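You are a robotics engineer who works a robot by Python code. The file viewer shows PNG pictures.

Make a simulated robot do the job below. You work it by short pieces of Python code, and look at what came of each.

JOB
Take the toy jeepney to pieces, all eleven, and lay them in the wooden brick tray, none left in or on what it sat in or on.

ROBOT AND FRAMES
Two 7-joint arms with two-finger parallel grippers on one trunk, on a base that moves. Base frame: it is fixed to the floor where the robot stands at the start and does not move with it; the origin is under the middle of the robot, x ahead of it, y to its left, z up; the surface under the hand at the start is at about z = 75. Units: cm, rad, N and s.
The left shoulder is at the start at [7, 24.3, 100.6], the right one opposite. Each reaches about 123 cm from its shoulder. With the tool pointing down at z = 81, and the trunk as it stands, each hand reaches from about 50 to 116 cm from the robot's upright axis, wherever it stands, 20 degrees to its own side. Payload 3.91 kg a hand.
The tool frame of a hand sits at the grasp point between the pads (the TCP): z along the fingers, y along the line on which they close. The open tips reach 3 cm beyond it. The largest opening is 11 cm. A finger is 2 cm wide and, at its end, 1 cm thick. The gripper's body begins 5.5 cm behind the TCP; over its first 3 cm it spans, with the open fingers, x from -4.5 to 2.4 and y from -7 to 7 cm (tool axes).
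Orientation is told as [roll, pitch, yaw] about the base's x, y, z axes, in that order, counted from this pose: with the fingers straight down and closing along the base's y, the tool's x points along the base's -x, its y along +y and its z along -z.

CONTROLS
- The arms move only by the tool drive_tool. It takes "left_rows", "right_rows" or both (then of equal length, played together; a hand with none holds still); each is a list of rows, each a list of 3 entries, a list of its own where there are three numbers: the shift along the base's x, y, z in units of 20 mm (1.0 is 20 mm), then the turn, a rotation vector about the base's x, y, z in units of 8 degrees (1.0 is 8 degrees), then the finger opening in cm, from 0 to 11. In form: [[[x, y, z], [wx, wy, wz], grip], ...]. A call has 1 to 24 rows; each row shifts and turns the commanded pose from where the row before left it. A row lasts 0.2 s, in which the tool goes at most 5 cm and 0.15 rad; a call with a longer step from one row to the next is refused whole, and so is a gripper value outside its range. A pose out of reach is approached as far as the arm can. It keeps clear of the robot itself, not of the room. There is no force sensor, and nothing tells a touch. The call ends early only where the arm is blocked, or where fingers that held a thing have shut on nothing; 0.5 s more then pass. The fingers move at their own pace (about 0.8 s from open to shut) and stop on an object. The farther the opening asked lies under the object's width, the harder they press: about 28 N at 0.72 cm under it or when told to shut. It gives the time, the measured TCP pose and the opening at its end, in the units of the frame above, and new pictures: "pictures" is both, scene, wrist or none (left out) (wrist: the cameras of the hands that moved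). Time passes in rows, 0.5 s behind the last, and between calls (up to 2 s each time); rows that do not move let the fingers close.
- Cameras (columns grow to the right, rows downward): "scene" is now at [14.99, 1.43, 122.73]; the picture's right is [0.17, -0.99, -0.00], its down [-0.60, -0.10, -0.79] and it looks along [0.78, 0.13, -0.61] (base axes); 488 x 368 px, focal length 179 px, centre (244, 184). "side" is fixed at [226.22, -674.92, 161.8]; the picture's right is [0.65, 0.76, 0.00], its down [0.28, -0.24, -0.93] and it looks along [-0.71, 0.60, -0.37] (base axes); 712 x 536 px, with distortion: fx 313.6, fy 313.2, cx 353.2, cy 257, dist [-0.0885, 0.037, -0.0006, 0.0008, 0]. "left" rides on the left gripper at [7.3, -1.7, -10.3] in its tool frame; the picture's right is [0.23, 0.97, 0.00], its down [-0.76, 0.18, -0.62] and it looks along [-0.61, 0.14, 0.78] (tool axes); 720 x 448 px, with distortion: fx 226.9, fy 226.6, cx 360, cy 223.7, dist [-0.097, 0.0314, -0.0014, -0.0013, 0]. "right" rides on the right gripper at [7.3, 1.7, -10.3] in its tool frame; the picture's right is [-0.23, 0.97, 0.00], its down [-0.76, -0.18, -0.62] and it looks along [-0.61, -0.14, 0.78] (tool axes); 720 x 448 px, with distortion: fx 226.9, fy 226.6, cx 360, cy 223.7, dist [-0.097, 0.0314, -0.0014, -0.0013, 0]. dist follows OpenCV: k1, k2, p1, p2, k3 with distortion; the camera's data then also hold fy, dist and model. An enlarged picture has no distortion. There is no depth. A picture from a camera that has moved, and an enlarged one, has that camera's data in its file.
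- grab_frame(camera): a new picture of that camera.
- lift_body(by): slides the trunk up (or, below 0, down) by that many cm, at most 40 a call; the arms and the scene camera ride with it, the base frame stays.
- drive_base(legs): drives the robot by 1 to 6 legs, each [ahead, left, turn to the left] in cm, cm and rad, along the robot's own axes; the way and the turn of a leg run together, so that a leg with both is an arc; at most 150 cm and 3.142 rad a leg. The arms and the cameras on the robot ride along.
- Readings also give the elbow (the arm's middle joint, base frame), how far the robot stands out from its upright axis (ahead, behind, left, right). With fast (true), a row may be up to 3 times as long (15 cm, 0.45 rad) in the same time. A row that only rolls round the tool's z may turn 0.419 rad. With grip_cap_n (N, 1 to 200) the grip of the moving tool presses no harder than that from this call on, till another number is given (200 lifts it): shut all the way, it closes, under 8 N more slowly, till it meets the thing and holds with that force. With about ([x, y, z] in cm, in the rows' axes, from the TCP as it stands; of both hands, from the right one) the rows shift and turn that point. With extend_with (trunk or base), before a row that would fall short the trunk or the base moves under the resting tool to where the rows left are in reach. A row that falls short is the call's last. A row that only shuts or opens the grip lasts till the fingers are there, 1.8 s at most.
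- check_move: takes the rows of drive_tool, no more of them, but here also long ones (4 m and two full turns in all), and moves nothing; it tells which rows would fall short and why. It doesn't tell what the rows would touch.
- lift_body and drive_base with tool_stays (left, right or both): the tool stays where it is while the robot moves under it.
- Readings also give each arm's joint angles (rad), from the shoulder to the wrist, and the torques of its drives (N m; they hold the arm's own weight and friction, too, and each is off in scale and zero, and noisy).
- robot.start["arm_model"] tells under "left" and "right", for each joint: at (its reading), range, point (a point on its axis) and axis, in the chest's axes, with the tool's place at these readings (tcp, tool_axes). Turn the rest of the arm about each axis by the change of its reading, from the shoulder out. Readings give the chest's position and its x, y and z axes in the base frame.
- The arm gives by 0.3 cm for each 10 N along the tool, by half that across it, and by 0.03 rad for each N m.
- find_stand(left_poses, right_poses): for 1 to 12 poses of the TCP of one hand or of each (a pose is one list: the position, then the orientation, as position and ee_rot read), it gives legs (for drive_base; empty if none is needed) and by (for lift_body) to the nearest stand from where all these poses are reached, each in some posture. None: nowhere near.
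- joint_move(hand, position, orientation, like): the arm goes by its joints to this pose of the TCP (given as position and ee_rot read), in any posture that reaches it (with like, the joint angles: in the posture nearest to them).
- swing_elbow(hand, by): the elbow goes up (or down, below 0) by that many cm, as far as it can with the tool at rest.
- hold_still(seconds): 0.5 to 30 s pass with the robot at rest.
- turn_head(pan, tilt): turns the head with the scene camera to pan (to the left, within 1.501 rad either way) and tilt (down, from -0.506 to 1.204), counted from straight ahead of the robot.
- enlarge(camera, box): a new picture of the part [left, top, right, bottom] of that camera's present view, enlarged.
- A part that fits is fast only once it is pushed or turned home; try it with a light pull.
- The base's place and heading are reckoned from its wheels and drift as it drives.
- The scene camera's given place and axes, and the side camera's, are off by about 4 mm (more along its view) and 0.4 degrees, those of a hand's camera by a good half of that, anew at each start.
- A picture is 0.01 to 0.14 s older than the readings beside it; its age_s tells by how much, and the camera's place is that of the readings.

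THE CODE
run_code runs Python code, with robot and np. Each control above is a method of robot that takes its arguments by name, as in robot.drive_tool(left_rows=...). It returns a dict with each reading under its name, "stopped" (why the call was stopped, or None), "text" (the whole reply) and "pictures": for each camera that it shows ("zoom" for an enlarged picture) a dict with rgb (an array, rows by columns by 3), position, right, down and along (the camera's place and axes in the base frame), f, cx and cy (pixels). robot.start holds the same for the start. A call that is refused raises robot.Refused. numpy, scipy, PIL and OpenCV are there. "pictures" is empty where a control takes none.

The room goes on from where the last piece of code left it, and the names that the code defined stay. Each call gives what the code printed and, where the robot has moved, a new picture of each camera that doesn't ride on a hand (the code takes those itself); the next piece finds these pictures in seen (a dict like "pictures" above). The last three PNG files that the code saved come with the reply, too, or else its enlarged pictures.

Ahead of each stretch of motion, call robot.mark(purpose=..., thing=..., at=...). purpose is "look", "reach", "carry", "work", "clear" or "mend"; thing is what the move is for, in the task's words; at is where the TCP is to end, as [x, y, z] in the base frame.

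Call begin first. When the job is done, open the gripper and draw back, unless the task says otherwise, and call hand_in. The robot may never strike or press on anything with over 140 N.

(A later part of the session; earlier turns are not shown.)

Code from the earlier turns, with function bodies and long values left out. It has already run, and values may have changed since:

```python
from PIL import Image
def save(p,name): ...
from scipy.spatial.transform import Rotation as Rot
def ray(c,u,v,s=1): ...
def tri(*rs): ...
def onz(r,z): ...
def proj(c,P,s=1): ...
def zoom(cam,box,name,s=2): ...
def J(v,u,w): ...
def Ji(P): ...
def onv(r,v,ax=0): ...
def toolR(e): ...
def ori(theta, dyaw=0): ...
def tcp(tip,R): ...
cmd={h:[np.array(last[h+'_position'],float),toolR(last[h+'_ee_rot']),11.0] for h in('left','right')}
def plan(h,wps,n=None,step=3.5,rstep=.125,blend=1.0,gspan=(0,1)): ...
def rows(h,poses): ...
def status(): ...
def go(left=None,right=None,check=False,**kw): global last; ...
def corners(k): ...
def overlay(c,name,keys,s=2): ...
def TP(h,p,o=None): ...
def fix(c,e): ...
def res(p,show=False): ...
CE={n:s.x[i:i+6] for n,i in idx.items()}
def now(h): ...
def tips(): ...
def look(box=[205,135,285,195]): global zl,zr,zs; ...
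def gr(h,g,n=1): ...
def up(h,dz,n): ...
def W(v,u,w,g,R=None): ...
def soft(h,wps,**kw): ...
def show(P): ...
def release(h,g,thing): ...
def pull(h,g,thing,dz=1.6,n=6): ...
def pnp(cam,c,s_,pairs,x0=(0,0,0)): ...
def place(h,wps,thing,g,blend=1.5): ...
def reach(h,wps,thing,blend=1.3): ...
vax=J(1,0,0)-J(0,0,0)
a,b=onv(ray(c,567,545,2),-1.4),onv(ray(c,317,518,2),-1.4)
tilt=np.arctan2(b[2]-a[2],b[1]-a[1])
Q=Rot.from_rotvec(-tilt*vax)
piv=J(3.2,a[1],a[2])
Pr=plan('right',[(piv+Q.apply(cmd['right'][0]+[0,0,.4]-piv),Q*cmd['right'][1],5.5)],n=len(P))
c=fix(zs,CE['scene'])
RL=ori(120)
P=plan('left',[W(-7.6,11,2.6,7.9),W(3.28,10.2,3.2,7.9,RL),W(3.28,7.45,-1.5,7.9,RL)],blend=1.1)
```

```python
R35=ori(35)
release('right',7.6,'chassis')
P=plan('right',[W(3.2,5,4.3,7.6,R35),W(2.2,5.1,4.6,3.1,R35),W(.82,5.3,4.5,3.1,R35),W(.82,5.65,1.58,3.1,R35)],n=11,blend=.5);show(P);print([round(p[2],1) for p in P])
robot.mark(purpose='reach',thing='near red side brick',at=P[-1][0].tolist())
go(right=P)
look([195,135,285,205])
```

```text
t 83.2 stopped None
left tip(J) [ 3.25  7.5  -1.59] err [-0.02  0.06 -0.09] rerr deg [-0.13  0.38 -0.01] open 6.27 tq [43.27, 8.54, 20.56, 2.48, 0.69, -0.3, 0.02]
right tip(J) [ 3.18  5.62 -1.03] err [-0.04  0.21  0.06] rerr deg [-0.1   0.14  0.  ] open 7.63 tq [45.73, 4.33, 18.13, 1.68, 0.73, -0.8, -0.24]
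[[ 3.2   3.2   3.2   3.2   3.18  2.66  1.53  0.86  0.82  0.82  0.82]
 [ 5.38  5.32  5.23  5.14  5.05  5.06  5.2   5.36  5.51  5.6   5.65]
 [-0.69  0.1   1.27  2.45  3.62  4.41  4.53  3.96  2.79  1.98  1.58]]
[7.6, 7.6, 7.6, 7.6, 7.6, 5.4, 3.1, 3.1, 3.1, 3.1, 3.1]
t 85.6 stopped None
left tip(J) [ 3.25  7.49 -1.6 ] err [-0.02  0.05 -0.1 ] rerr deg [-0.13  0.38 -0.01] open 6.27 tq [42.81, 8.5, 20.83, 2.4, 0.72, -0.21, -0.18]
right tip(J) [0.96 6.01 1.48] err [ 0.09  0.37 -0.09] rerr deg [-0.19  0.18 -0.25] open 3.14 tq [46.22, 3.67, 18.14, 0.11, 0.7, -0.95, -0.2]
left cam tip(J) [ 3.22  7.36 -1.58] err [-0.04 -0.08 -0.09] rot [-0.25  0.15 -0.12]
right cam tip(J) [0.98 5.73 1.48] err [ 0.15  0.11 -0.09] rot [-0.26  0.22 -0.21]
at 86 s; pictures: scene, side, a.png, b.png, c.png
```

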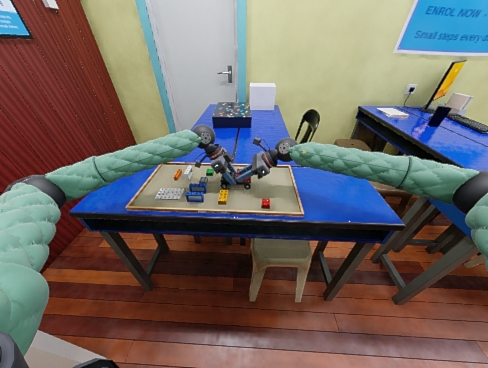

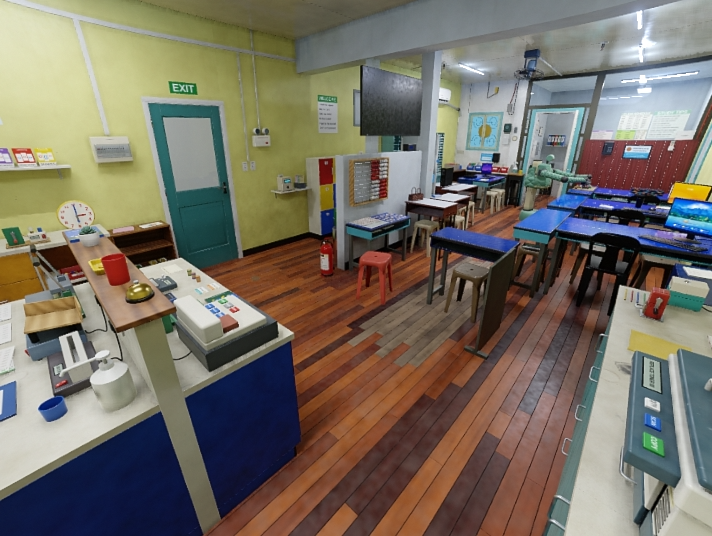

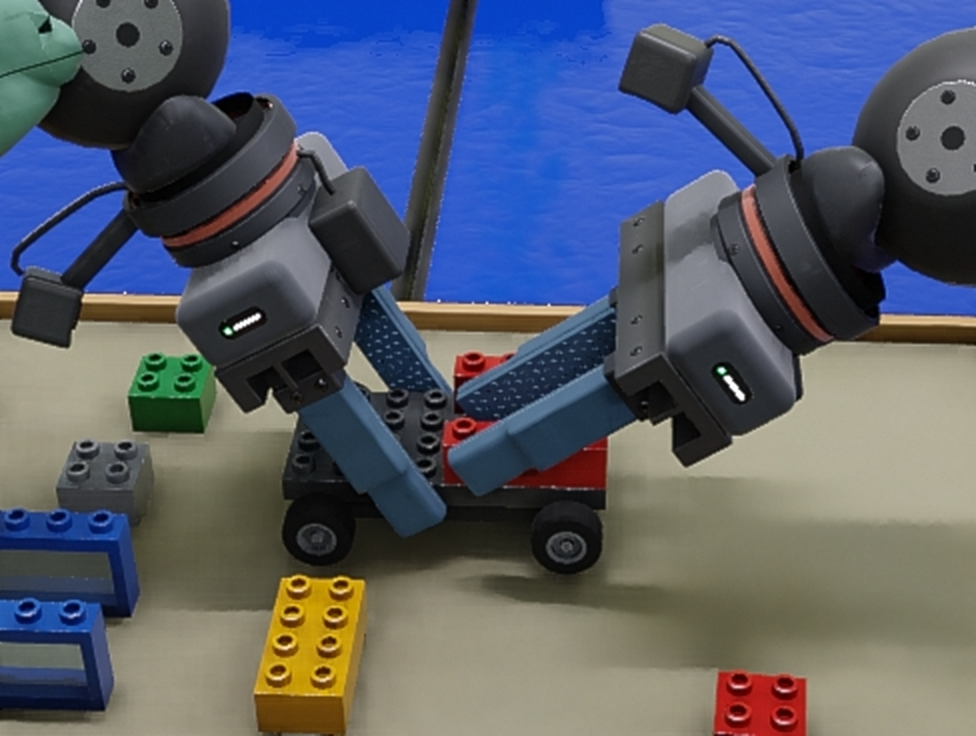

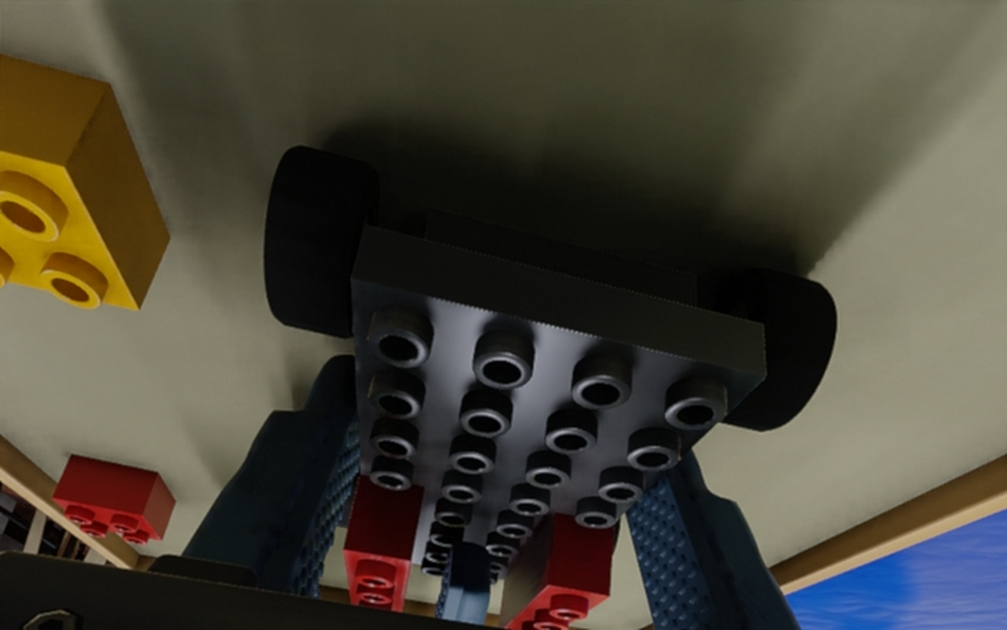

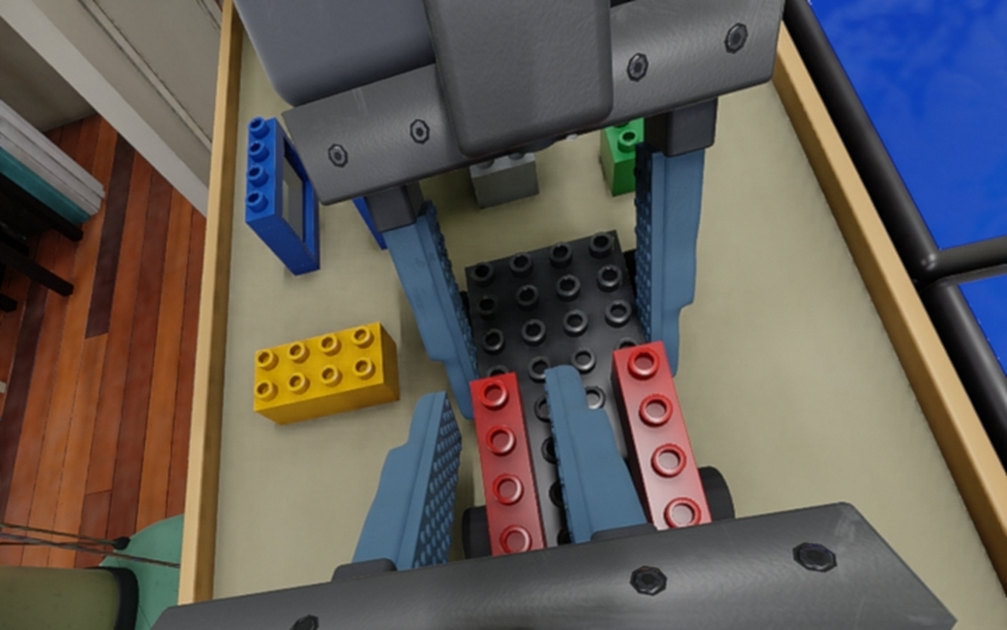

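```python
pull('right',.7,'near red side brick',2.0,7)
look([195,135,285,205])
```

```text
t 86.4 stopped None
left tip(J) [ 3.29  7.53 -1.6 ] err [ 0.01  0.09 -0.1 ] rerr deg [-0.13  0.38 -0.01] open 6.27 tq [42.84, 8.32, 20.92, 3.9, 1.12, -0.51, -0.16]
right tip(J) [0.92 5.88 1.66] err [0.07 0.24 0.09] rerr deg [-0.26  0.3  -0.12] open 1.47 tq [43.34, 2.54, 16.46, -0.65, 0.26, -0.77, -0.28]
t 88.0 stopped None
left tip(J) [ 3.25  7.48 -1.57] err [-0.03  0.04 -0.08] rerr deg [-0.14  0.03 -0.1 ] open 6.27 tq [42.55, 9.87, 19.95, 2.3, 0.67, -0.27, -0.12]
right tip(J) [1.03 5.82 3.7 ] err [0.18 0.2  0.13] rerr deg [-0.25  0.24 -0.21] open 1.47 tq [45.53, 3.6, 17.68, 0.42, 0.74, -0.67, -0.2]
left cam tip(J) [ 3.27  7.44 -1.45] err [-0.    0.    0.05] rot [-0.24  0.07 -0.06]
right cam tip(J) [1.13 5.88 3.57] err [ 0.27  0.27 -0.01] rot [-0.21  0.21 -0.3 ]
at 88 s; pictures: scene, side, a.png, b.png, c.png
```

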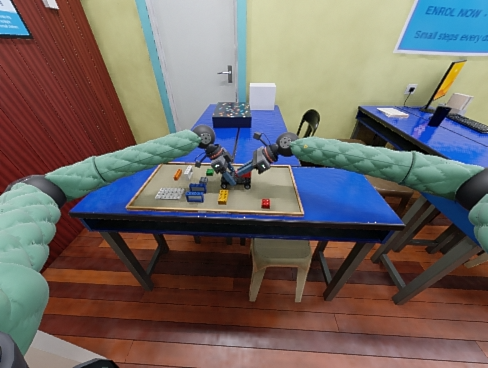

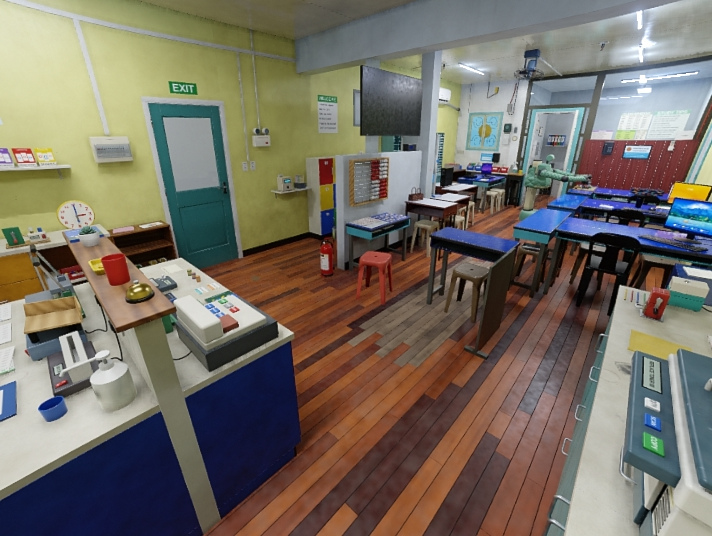

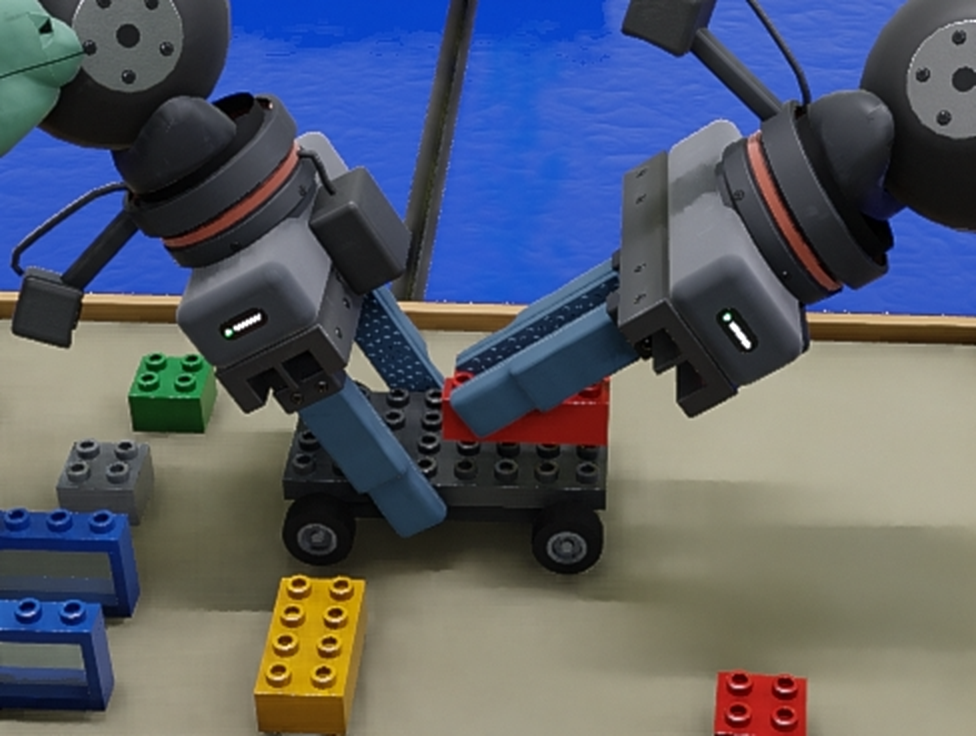

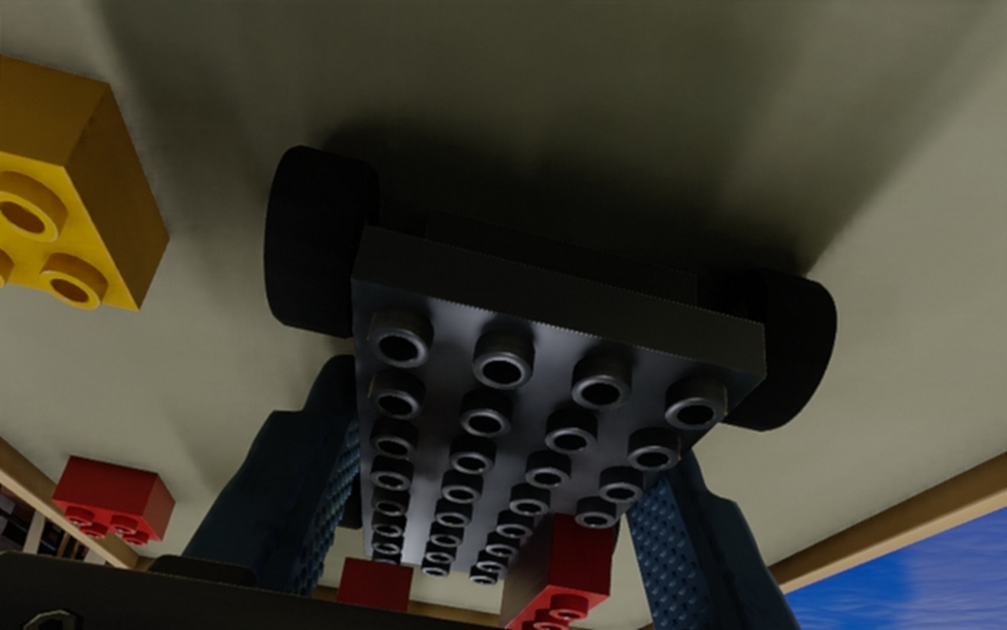

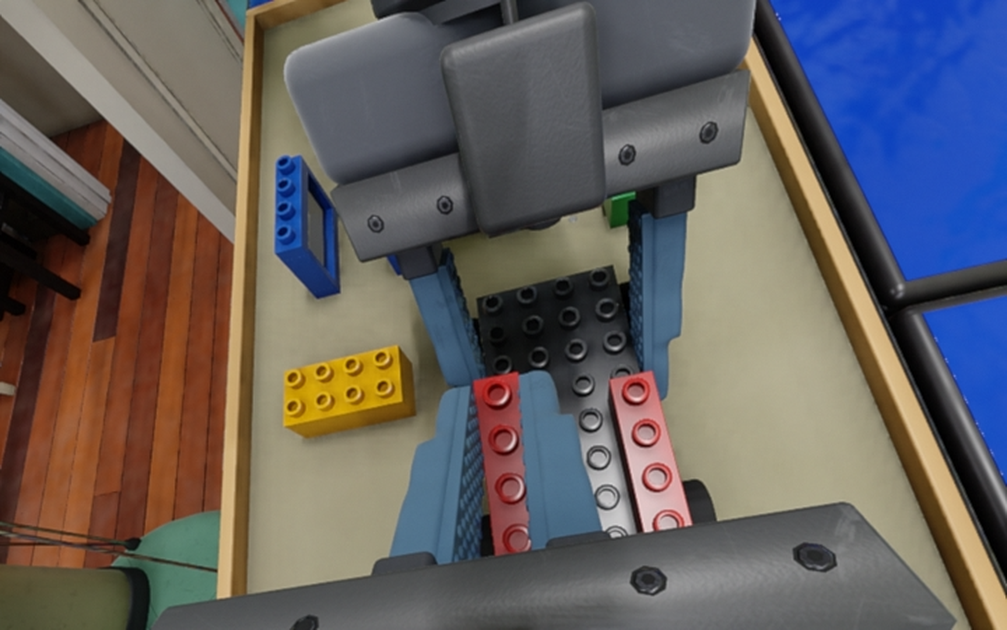

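```python
place('right',[W(.6,-3.8,3.6,.7,R35),W(.6,-3.8,-1.6,.7,R35)],'near red side brick',3.1,blend=1.1)
reach('right',[W(.6,-3.8,2.6,3.1,R35),W(5.55,0,5.0,3.1,R35),W(5.55,5.0,4.2,3.1,R35),W(5.55,5.6,1.6,3.1,R35)],'far red side brick',.9)
look([205,135,295,205])
```

```text
t 89.9 stopped None
left tip(J) [ 3.26  7.45 -1.57] err [-0.02  0.01 -0.08] rerr deg [-0.14  0.03 -0.1 ] open 6.27 tq [42.66, 8.67, 20.37, 1.79, 0.49, -0.23, -0.15]
right tip(J) [ 0.64 -3.65 -1.65] err [ 0.02  0.16 -0.04] rerr deg [-0.25  0.24 -0.21] open 1.47 tq [43.9, 4.56, 17.98, 1.83, 0.83, -0.77, -0.22]
left cam tip(J) [ 3.28  7.41 -1.45] err [ 0.01 -0.03  0.04] rot [-0.24  0.07 -0.07]
right cam tip(J) [ 0.75 -3.73 -1.41] err [0.14 0.09 0.21] rot [-0.31  0.15 -0.13]
t 90.7 stopped None
left tip(J) [ 3.26  7.47 -1.57] err [-0.02  0.03 -0.08] rerr deg [-0.14  0.03 -0.1 ] open 6.27 tq [42.78, 7.84, 20.63, 3.62, 0.71, -0.22, -0.07]
right tip(J) [ 0.65 -3.68 -1.7 ] err [ 0.04  0.13 -0.09] rerr deg [-0.27  0.37 -0.14] open 3.16 tq [43.22, 4.06, 17.23, 2.03, 0.78, -0.59, -0.33]
left cam tip(J) [ 3.28  7.43 -1.45] err [ 0.01 -0.01  0.04] rot [-0.23  0.05 -0.04]
right cam tip(J) [ 0.77 -3.77 -1.45] err [0.16 0.06 0.16] rot [-0.36  0.21 -0.12]
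t 92.7 stopped None
left tip(J) [ 3.26  7.48 -1.57] err [-0.02  0.04 -0.08] rerr deg [-0.14  0.03 -0.1 ] open 6.27 tq [41.92, 9.45, 20.11, 3.0, 0.72, -0.18, -0.15]
right tip(J) [5.68 5.88 1.51] err [ 0.1   0.3  -0.08] rerr deg [-0.27  0.37 -0.14] open 3.16 tq [47.89, 3.5, 17.9, 1.08, 0.67, -0.76, -0.35]
left cam tip(J) [ 3.28  7.44 -1.45] err [0.01 0.   0.05] rot [-0.24  0.07 -0.05]
right cam tip(J) [5.82 5.8  1.49] err [ 0.25  0.24 -0.1 ] rot [-0.31  0.29 -0.18]
at 93 s; pictures: scene, side, a.png, b.png, c.png
```

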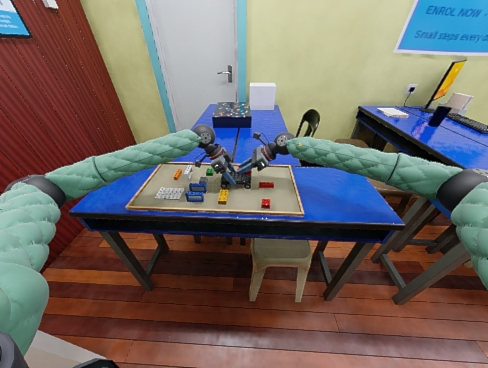

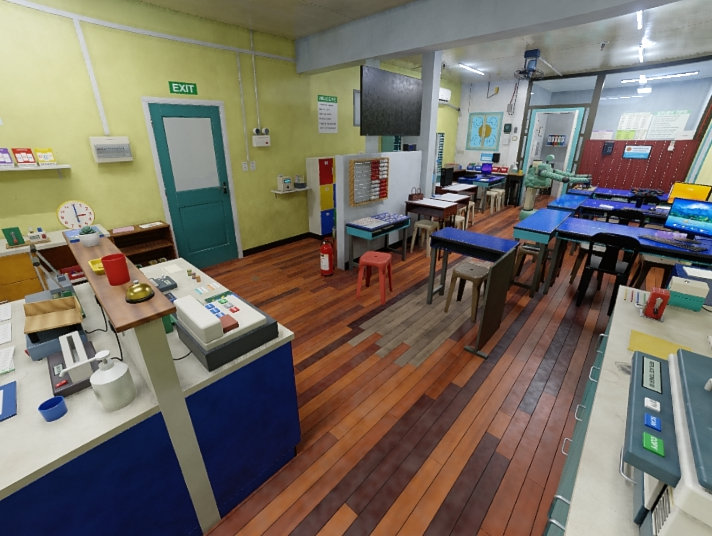

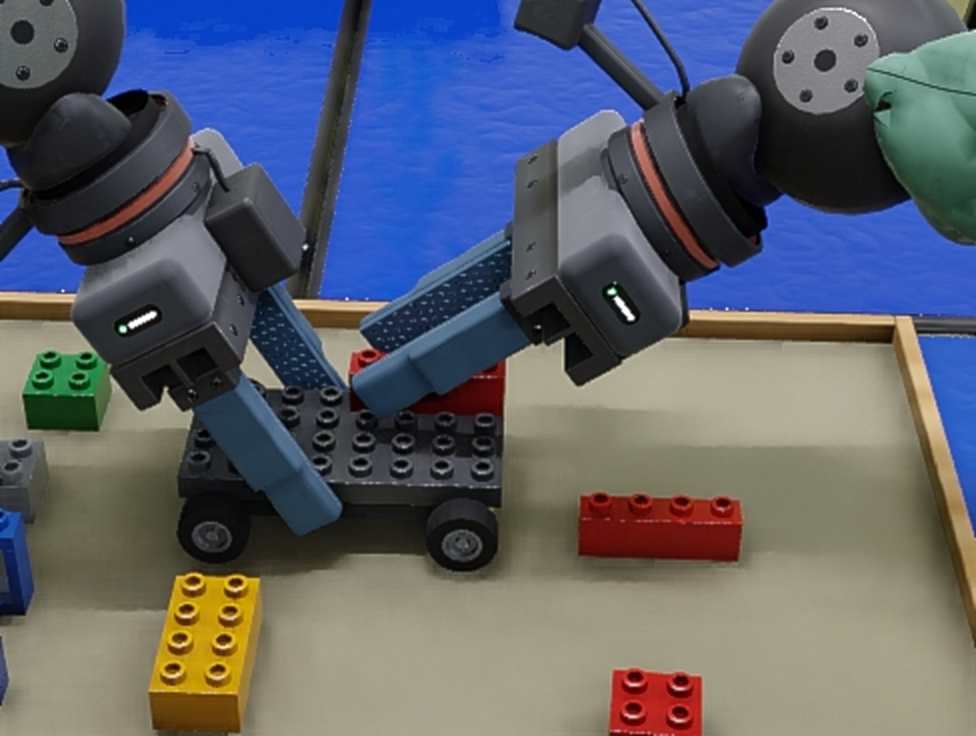

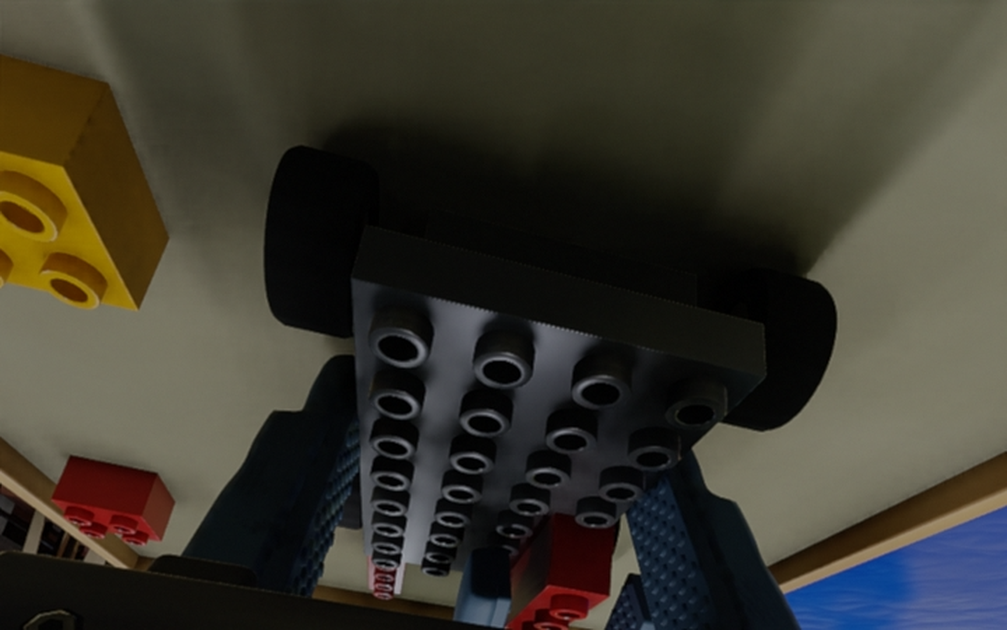

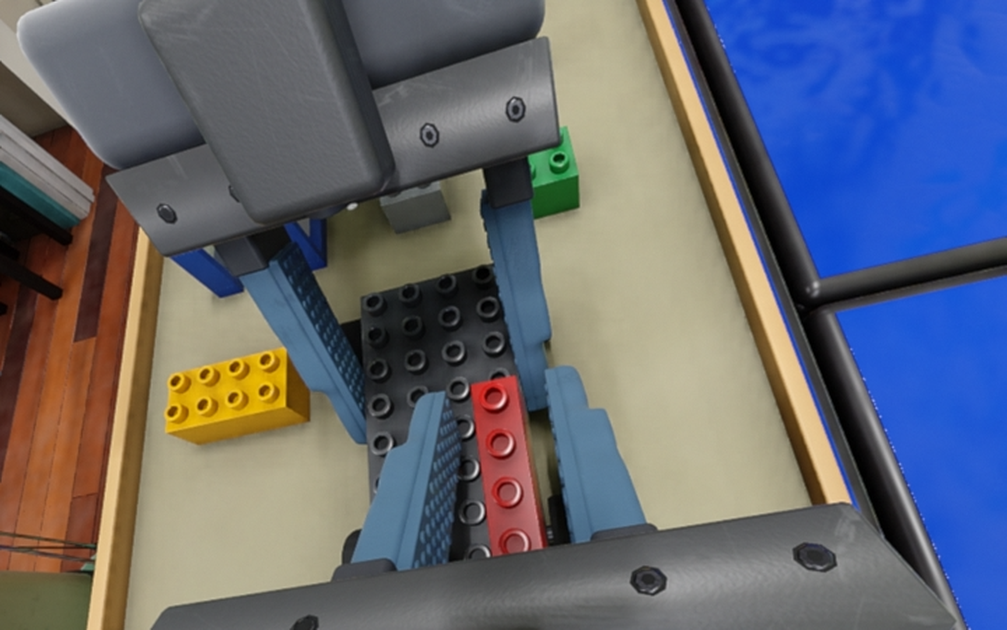

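```python
pull('right',.7,'far red side brick',2.0,7)
look([205,135,295,205])
```

```text
t 93.5 stopped None
left tip(J) [ 3.29  7.49 -1.59] err [ 0.01  0.05 -0.09] rerr deg [-0.04  0.15  0.02] open 6.27 tq [42.54, 8.99, 20.49, 3.68, 0.8, -0.41, -0.13]
right tip(J) [5.64 5.86 1.56] err [ 0.05  0.27 -0.03] rerr deg [-0.16 -0.05 -0.17] open 1.46 tq [47.11, 3.39, 18.34, -0.5, 0.5, -0.95, -0.27]
t 95.1 stopped None
left tip(J) [ 3.26  7.48 -1.58] err [-0.02  0.04 -0.08] rerr deg [-0.1   0.19 -0.13] open 6.27 tq [42.67, 8.72, 20.6, 2.63, 0.51, -0.22, -0.1]
right tip(J) [5.63 5.94 3.56] err [ 0.03  0.34 -0.04] rerr deg [ 0.    0.   -0.13] open 1.46 tq [46.84, 3.24, 18.49, 0.18, 0.83, -0.63, -0.26]
left cam tip(J) [ 3.28  7.44 -1.45] err [0.01 0.   0.04] rot [-0.24  0.07 -0.04]
right cam tip(J) [5.58 5.75 3.59] err [ 0.    0.16 -0.01] rot [-0.08 -0.09 -0.1 ]
at 95 s; pictures: scene, side, a.png, b.png, c.png
```

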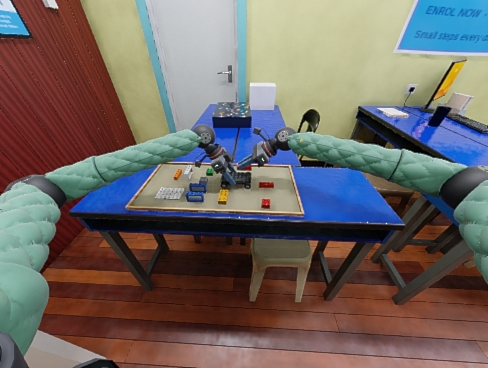

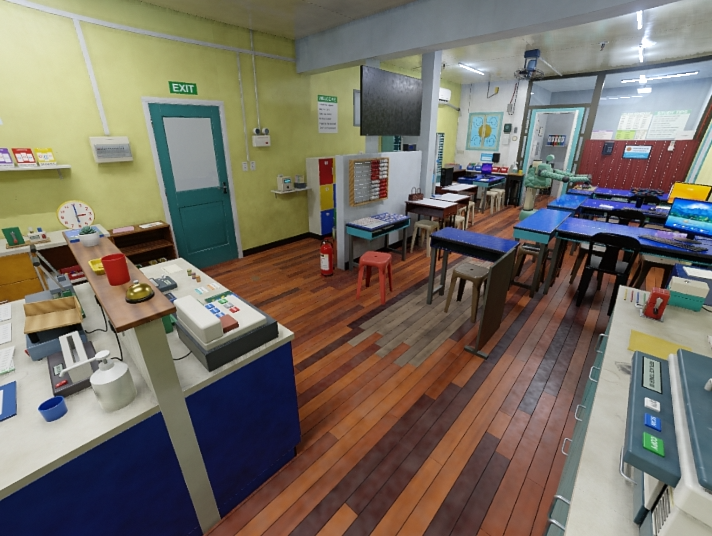

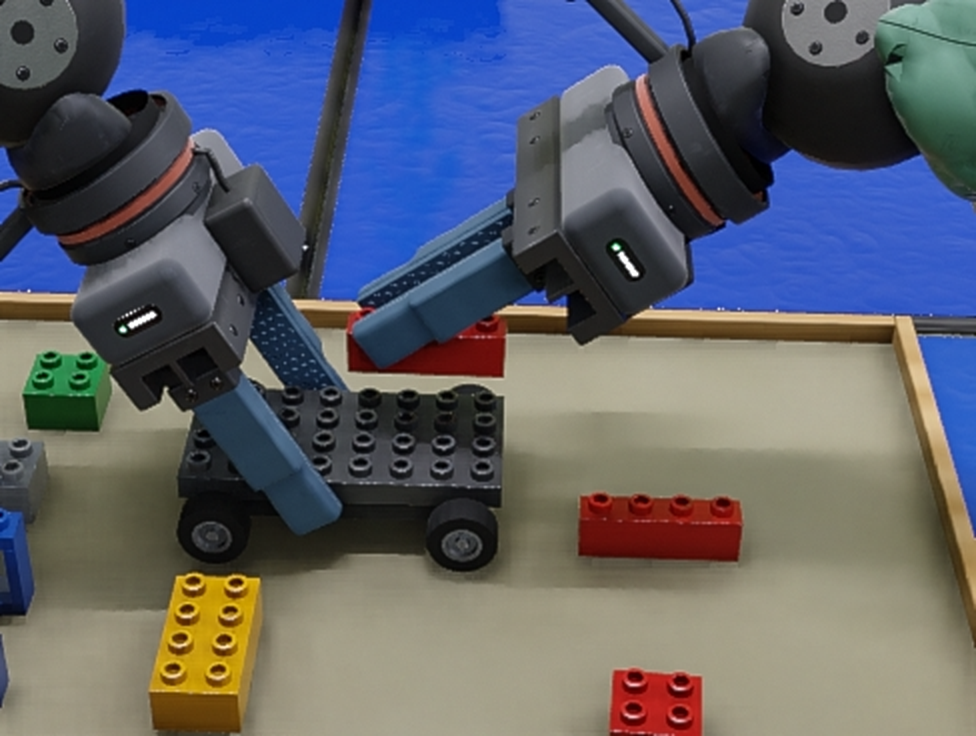

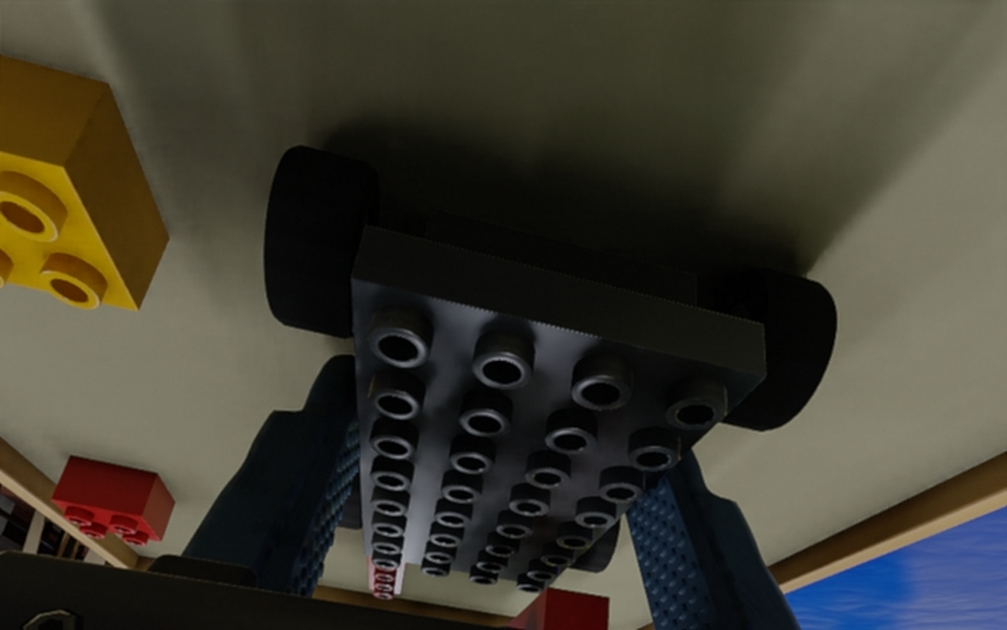

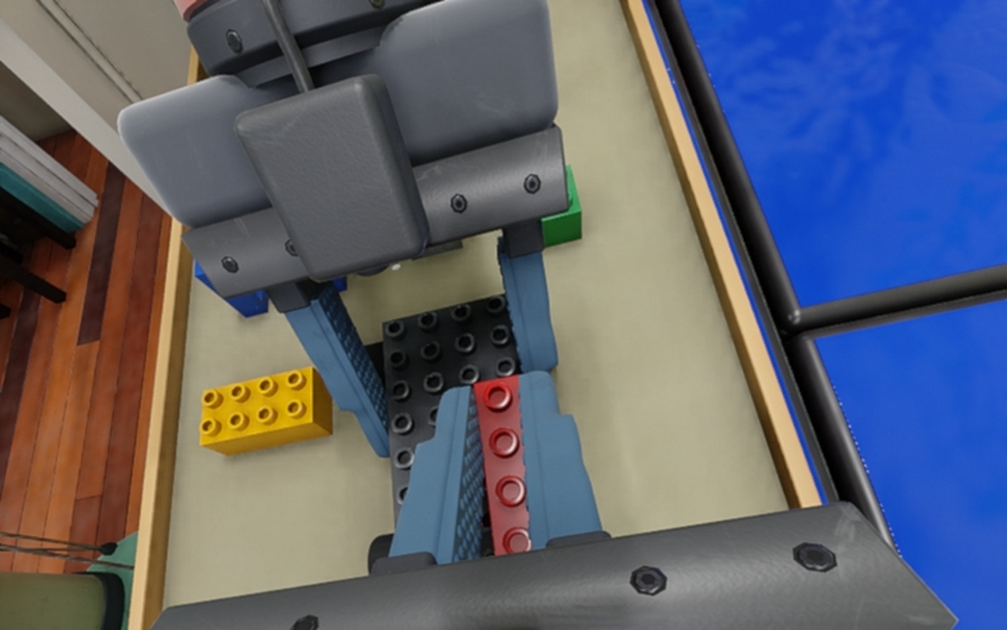

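```python
P=soft('right',[W(5.9,-3.8,3.6,.7,R35),W(5.9,-3.8,-1.62,.7,R35)],blend=1.1)
robot.mark(purpose='carry',thing='far red side brick',at=P[-1][0].tolist())
go(right=P);tips()
Pl=plan('left',[W(3.28,9.2,3,8,RL),W(3.28,16,15,8,RL)],n=8)
Pr=plan('right',[W(5.9,-4.2,2.5,3.2,R35),W(4,-11,15,8,R35)],n=8)
robot.mark(purpose='clear',thing='far red side brick and chassis',at=Pr[-1][0].tolist())
go(gr('left',8),gr('right',3.2))
Pr=plan('right',[W(5.9,-4.2,2.5,3.2,R35),W(4,-11,15,8,R35)],n=8)
go(Pl,Pr)
_=zoom('scene',[120,120,310,240],'a.png',2.5);_=zoom('scene',[200,150,290,218],'b.png',2)
f=robot.grab_frame(camera='right')['pictures']['right'];Image.fromarray(f['rgb']).resize((1440,896),Image.LANCZOS).save('c.png')
```

```text
t 97.0 stopped None
left tip(J) [ 3.24  7.47 -1.57] err [-0.03  0.03 -0.07] rerr deg [-0.1   0.19 -0.13] open 6.27 tq [42.15, 7.72, 20.4, 3.17, 0.7, -0.15, -0.26]
right tip(J) [ 5.98 -3.78 -1.51] err [0.06 0.03 0.12] rerr deg [-0.11 -0.05 -0.34] open 1.46 tq [45.74, 3.52, 16.99, 1.4, 0.75, -0.54, -0.21]
left cam tip(J) [ 3.28  7.42 -1.45] err [ 0.01 -0.02  0.05] rot [-0.24  0.05 -0.05]
right cam tip(J) [ 5.97 -3.79 -1.6 ] err [0.06 0.02 0.02] rot [-0.04 -0.03 -0.2 ]
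t 97.8 stopped None
left tip(J) [ 3.27  7.47 -1.55] err [-0.01  0.02 -0.05] rerr deg [-0.05  0.19 -0.01] open 7.97 tq [41.59, 9.48, 19.54, 2.97, 0.63, -0.4, -0.15]
right tip(J) [ 5.97 -3.76 -1.63] err [ 0.07  0.04 -0.01] rerr deg [-0.01  0.13 -0.17] open 3.25 tq [45.08, 3.94, 18.05, 1.85, 0.78, -0.6, -0.2]
t 99.8 stopped None
left tip(J) [ 3.31 16.24 14.96] err [ 0.02  0.26 -0.05] rerr deg [-0.41  0.3  -0.21] open 7.98 tq [40.68, 7.16, 19.55, 0.28, 0.85, -0.4, -0.18]
right tip(J) [  4.09 -10.82  14.9 ] err [ 0.06  0.2  -0.08] rerr deg [-0.4   0.02 -0.26] open 7.94 tq [42.88, 3.34, 17.8, -1.53, 0.93, -0.58, -0.36]
at 100 s; pictures: scene, side, a.png, b.png, c.png
```

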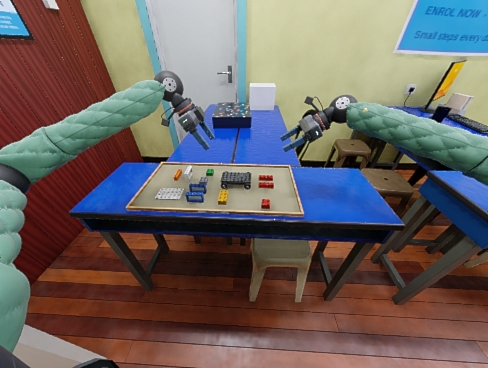

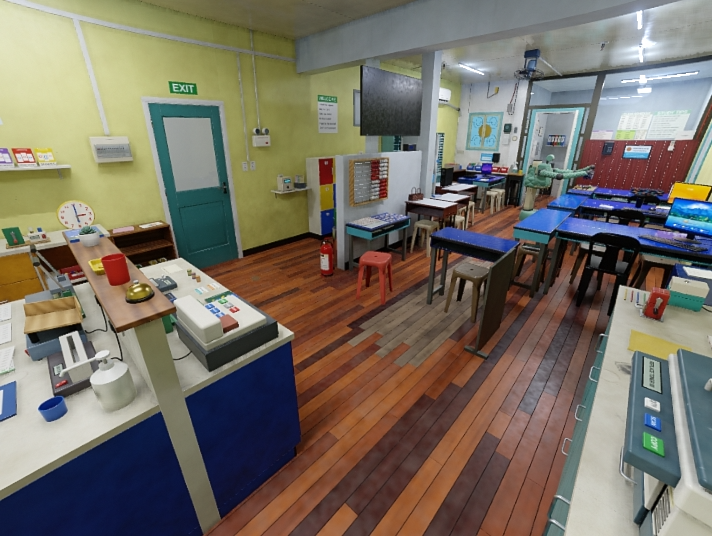

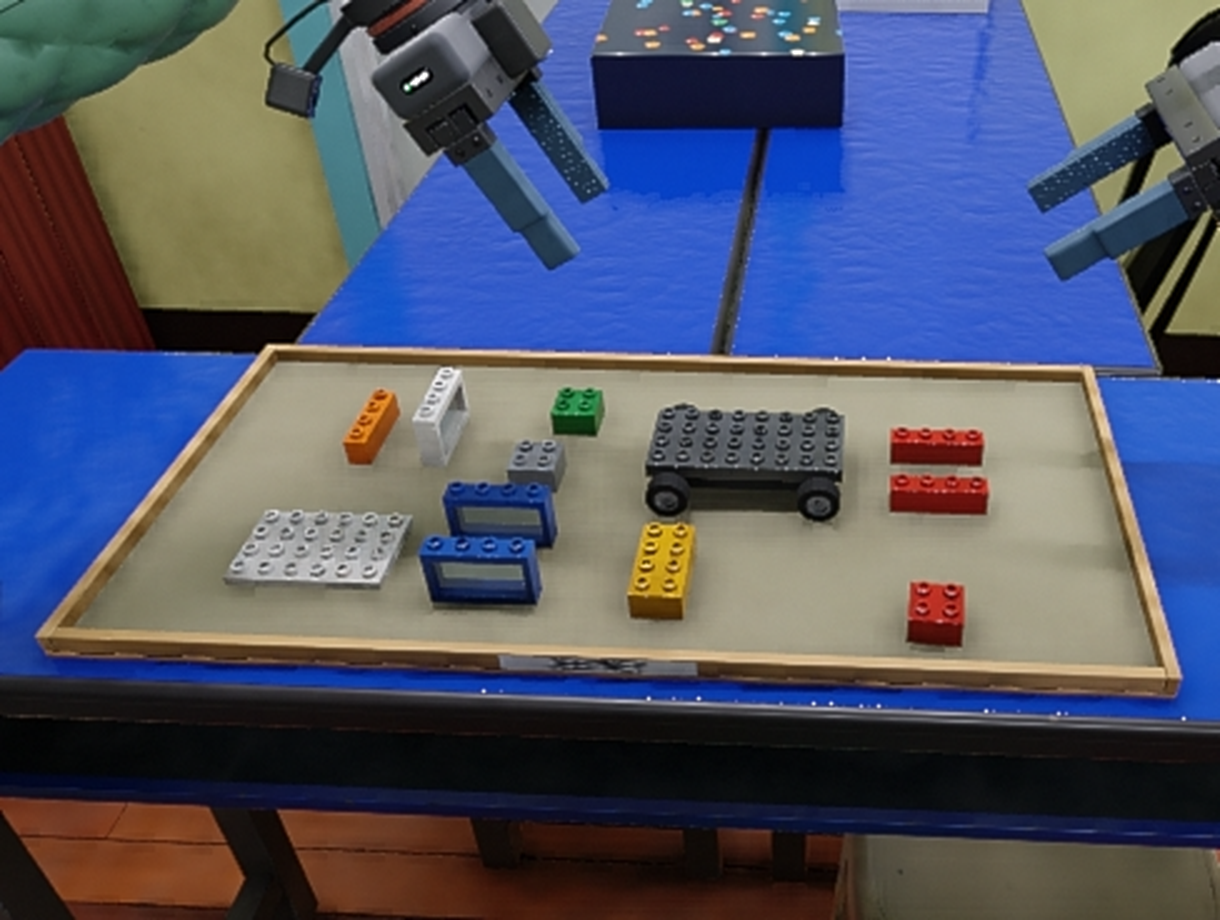

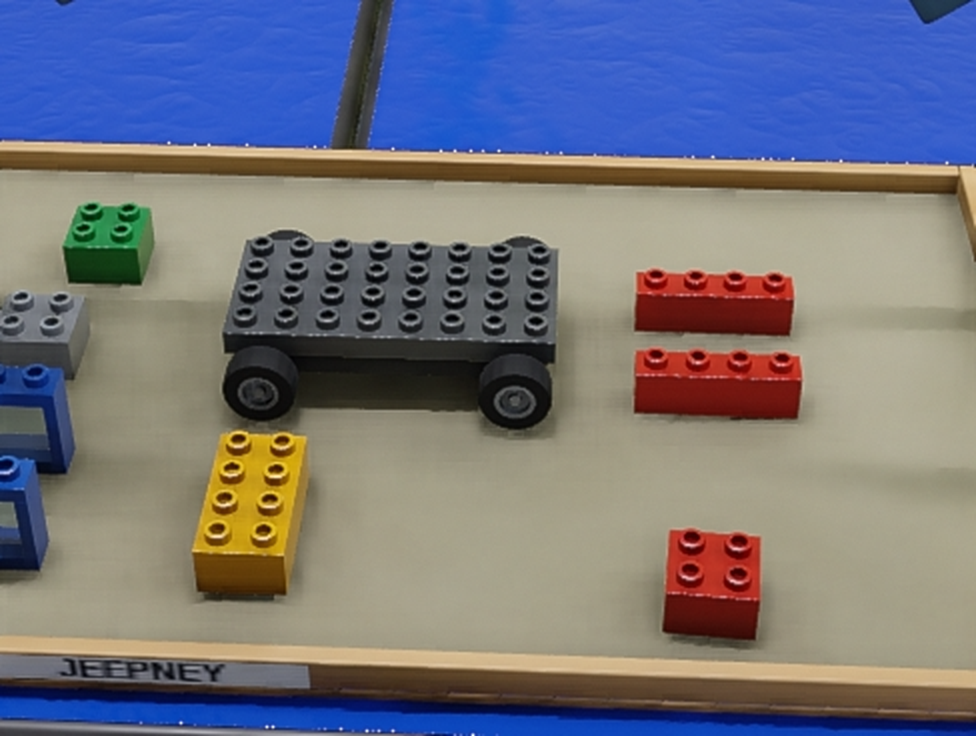

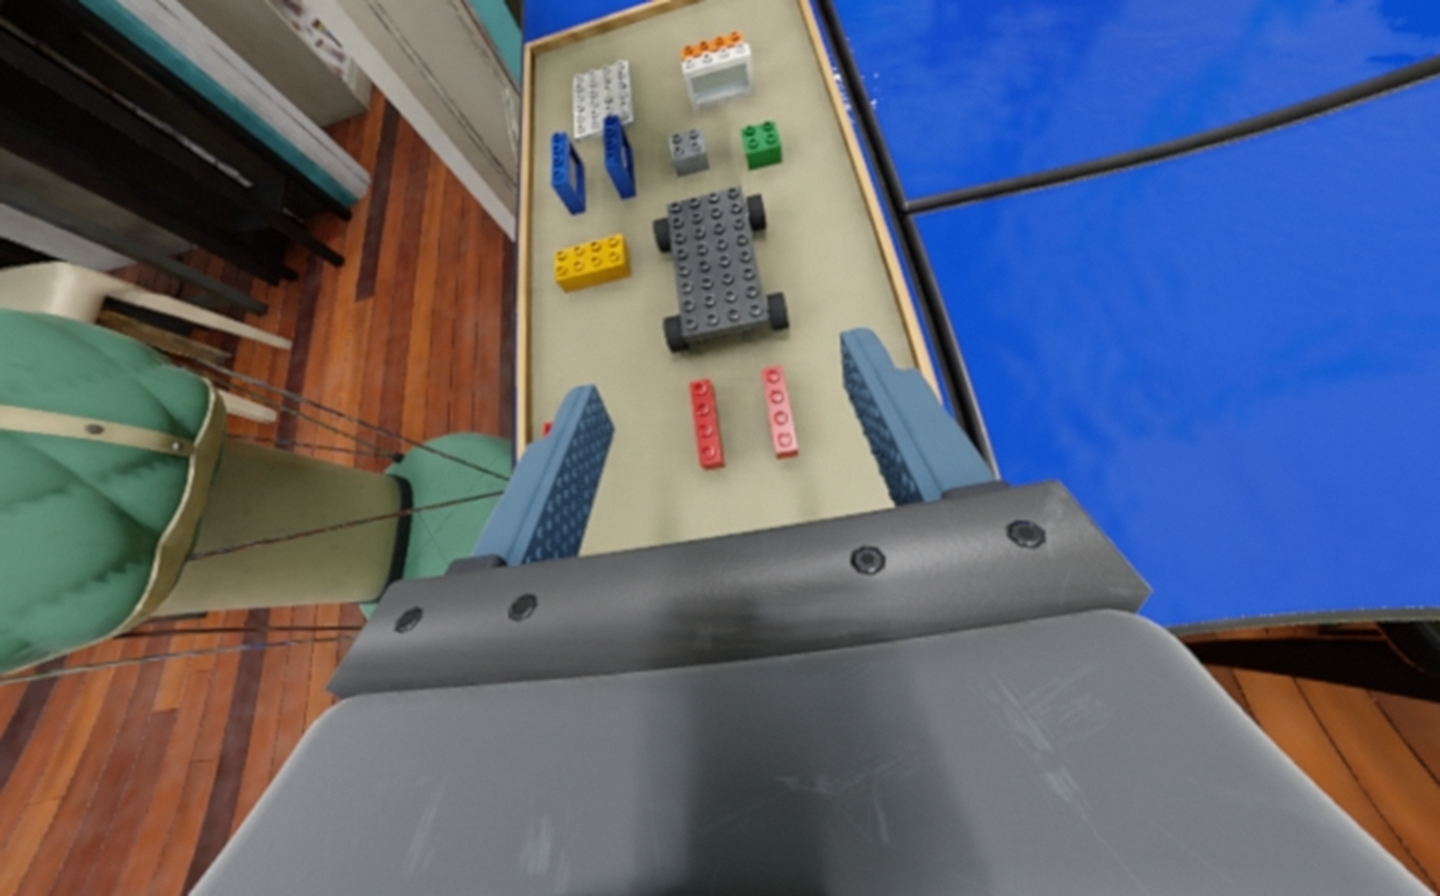

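Request:
hand_in()

```text
Handed in.
```

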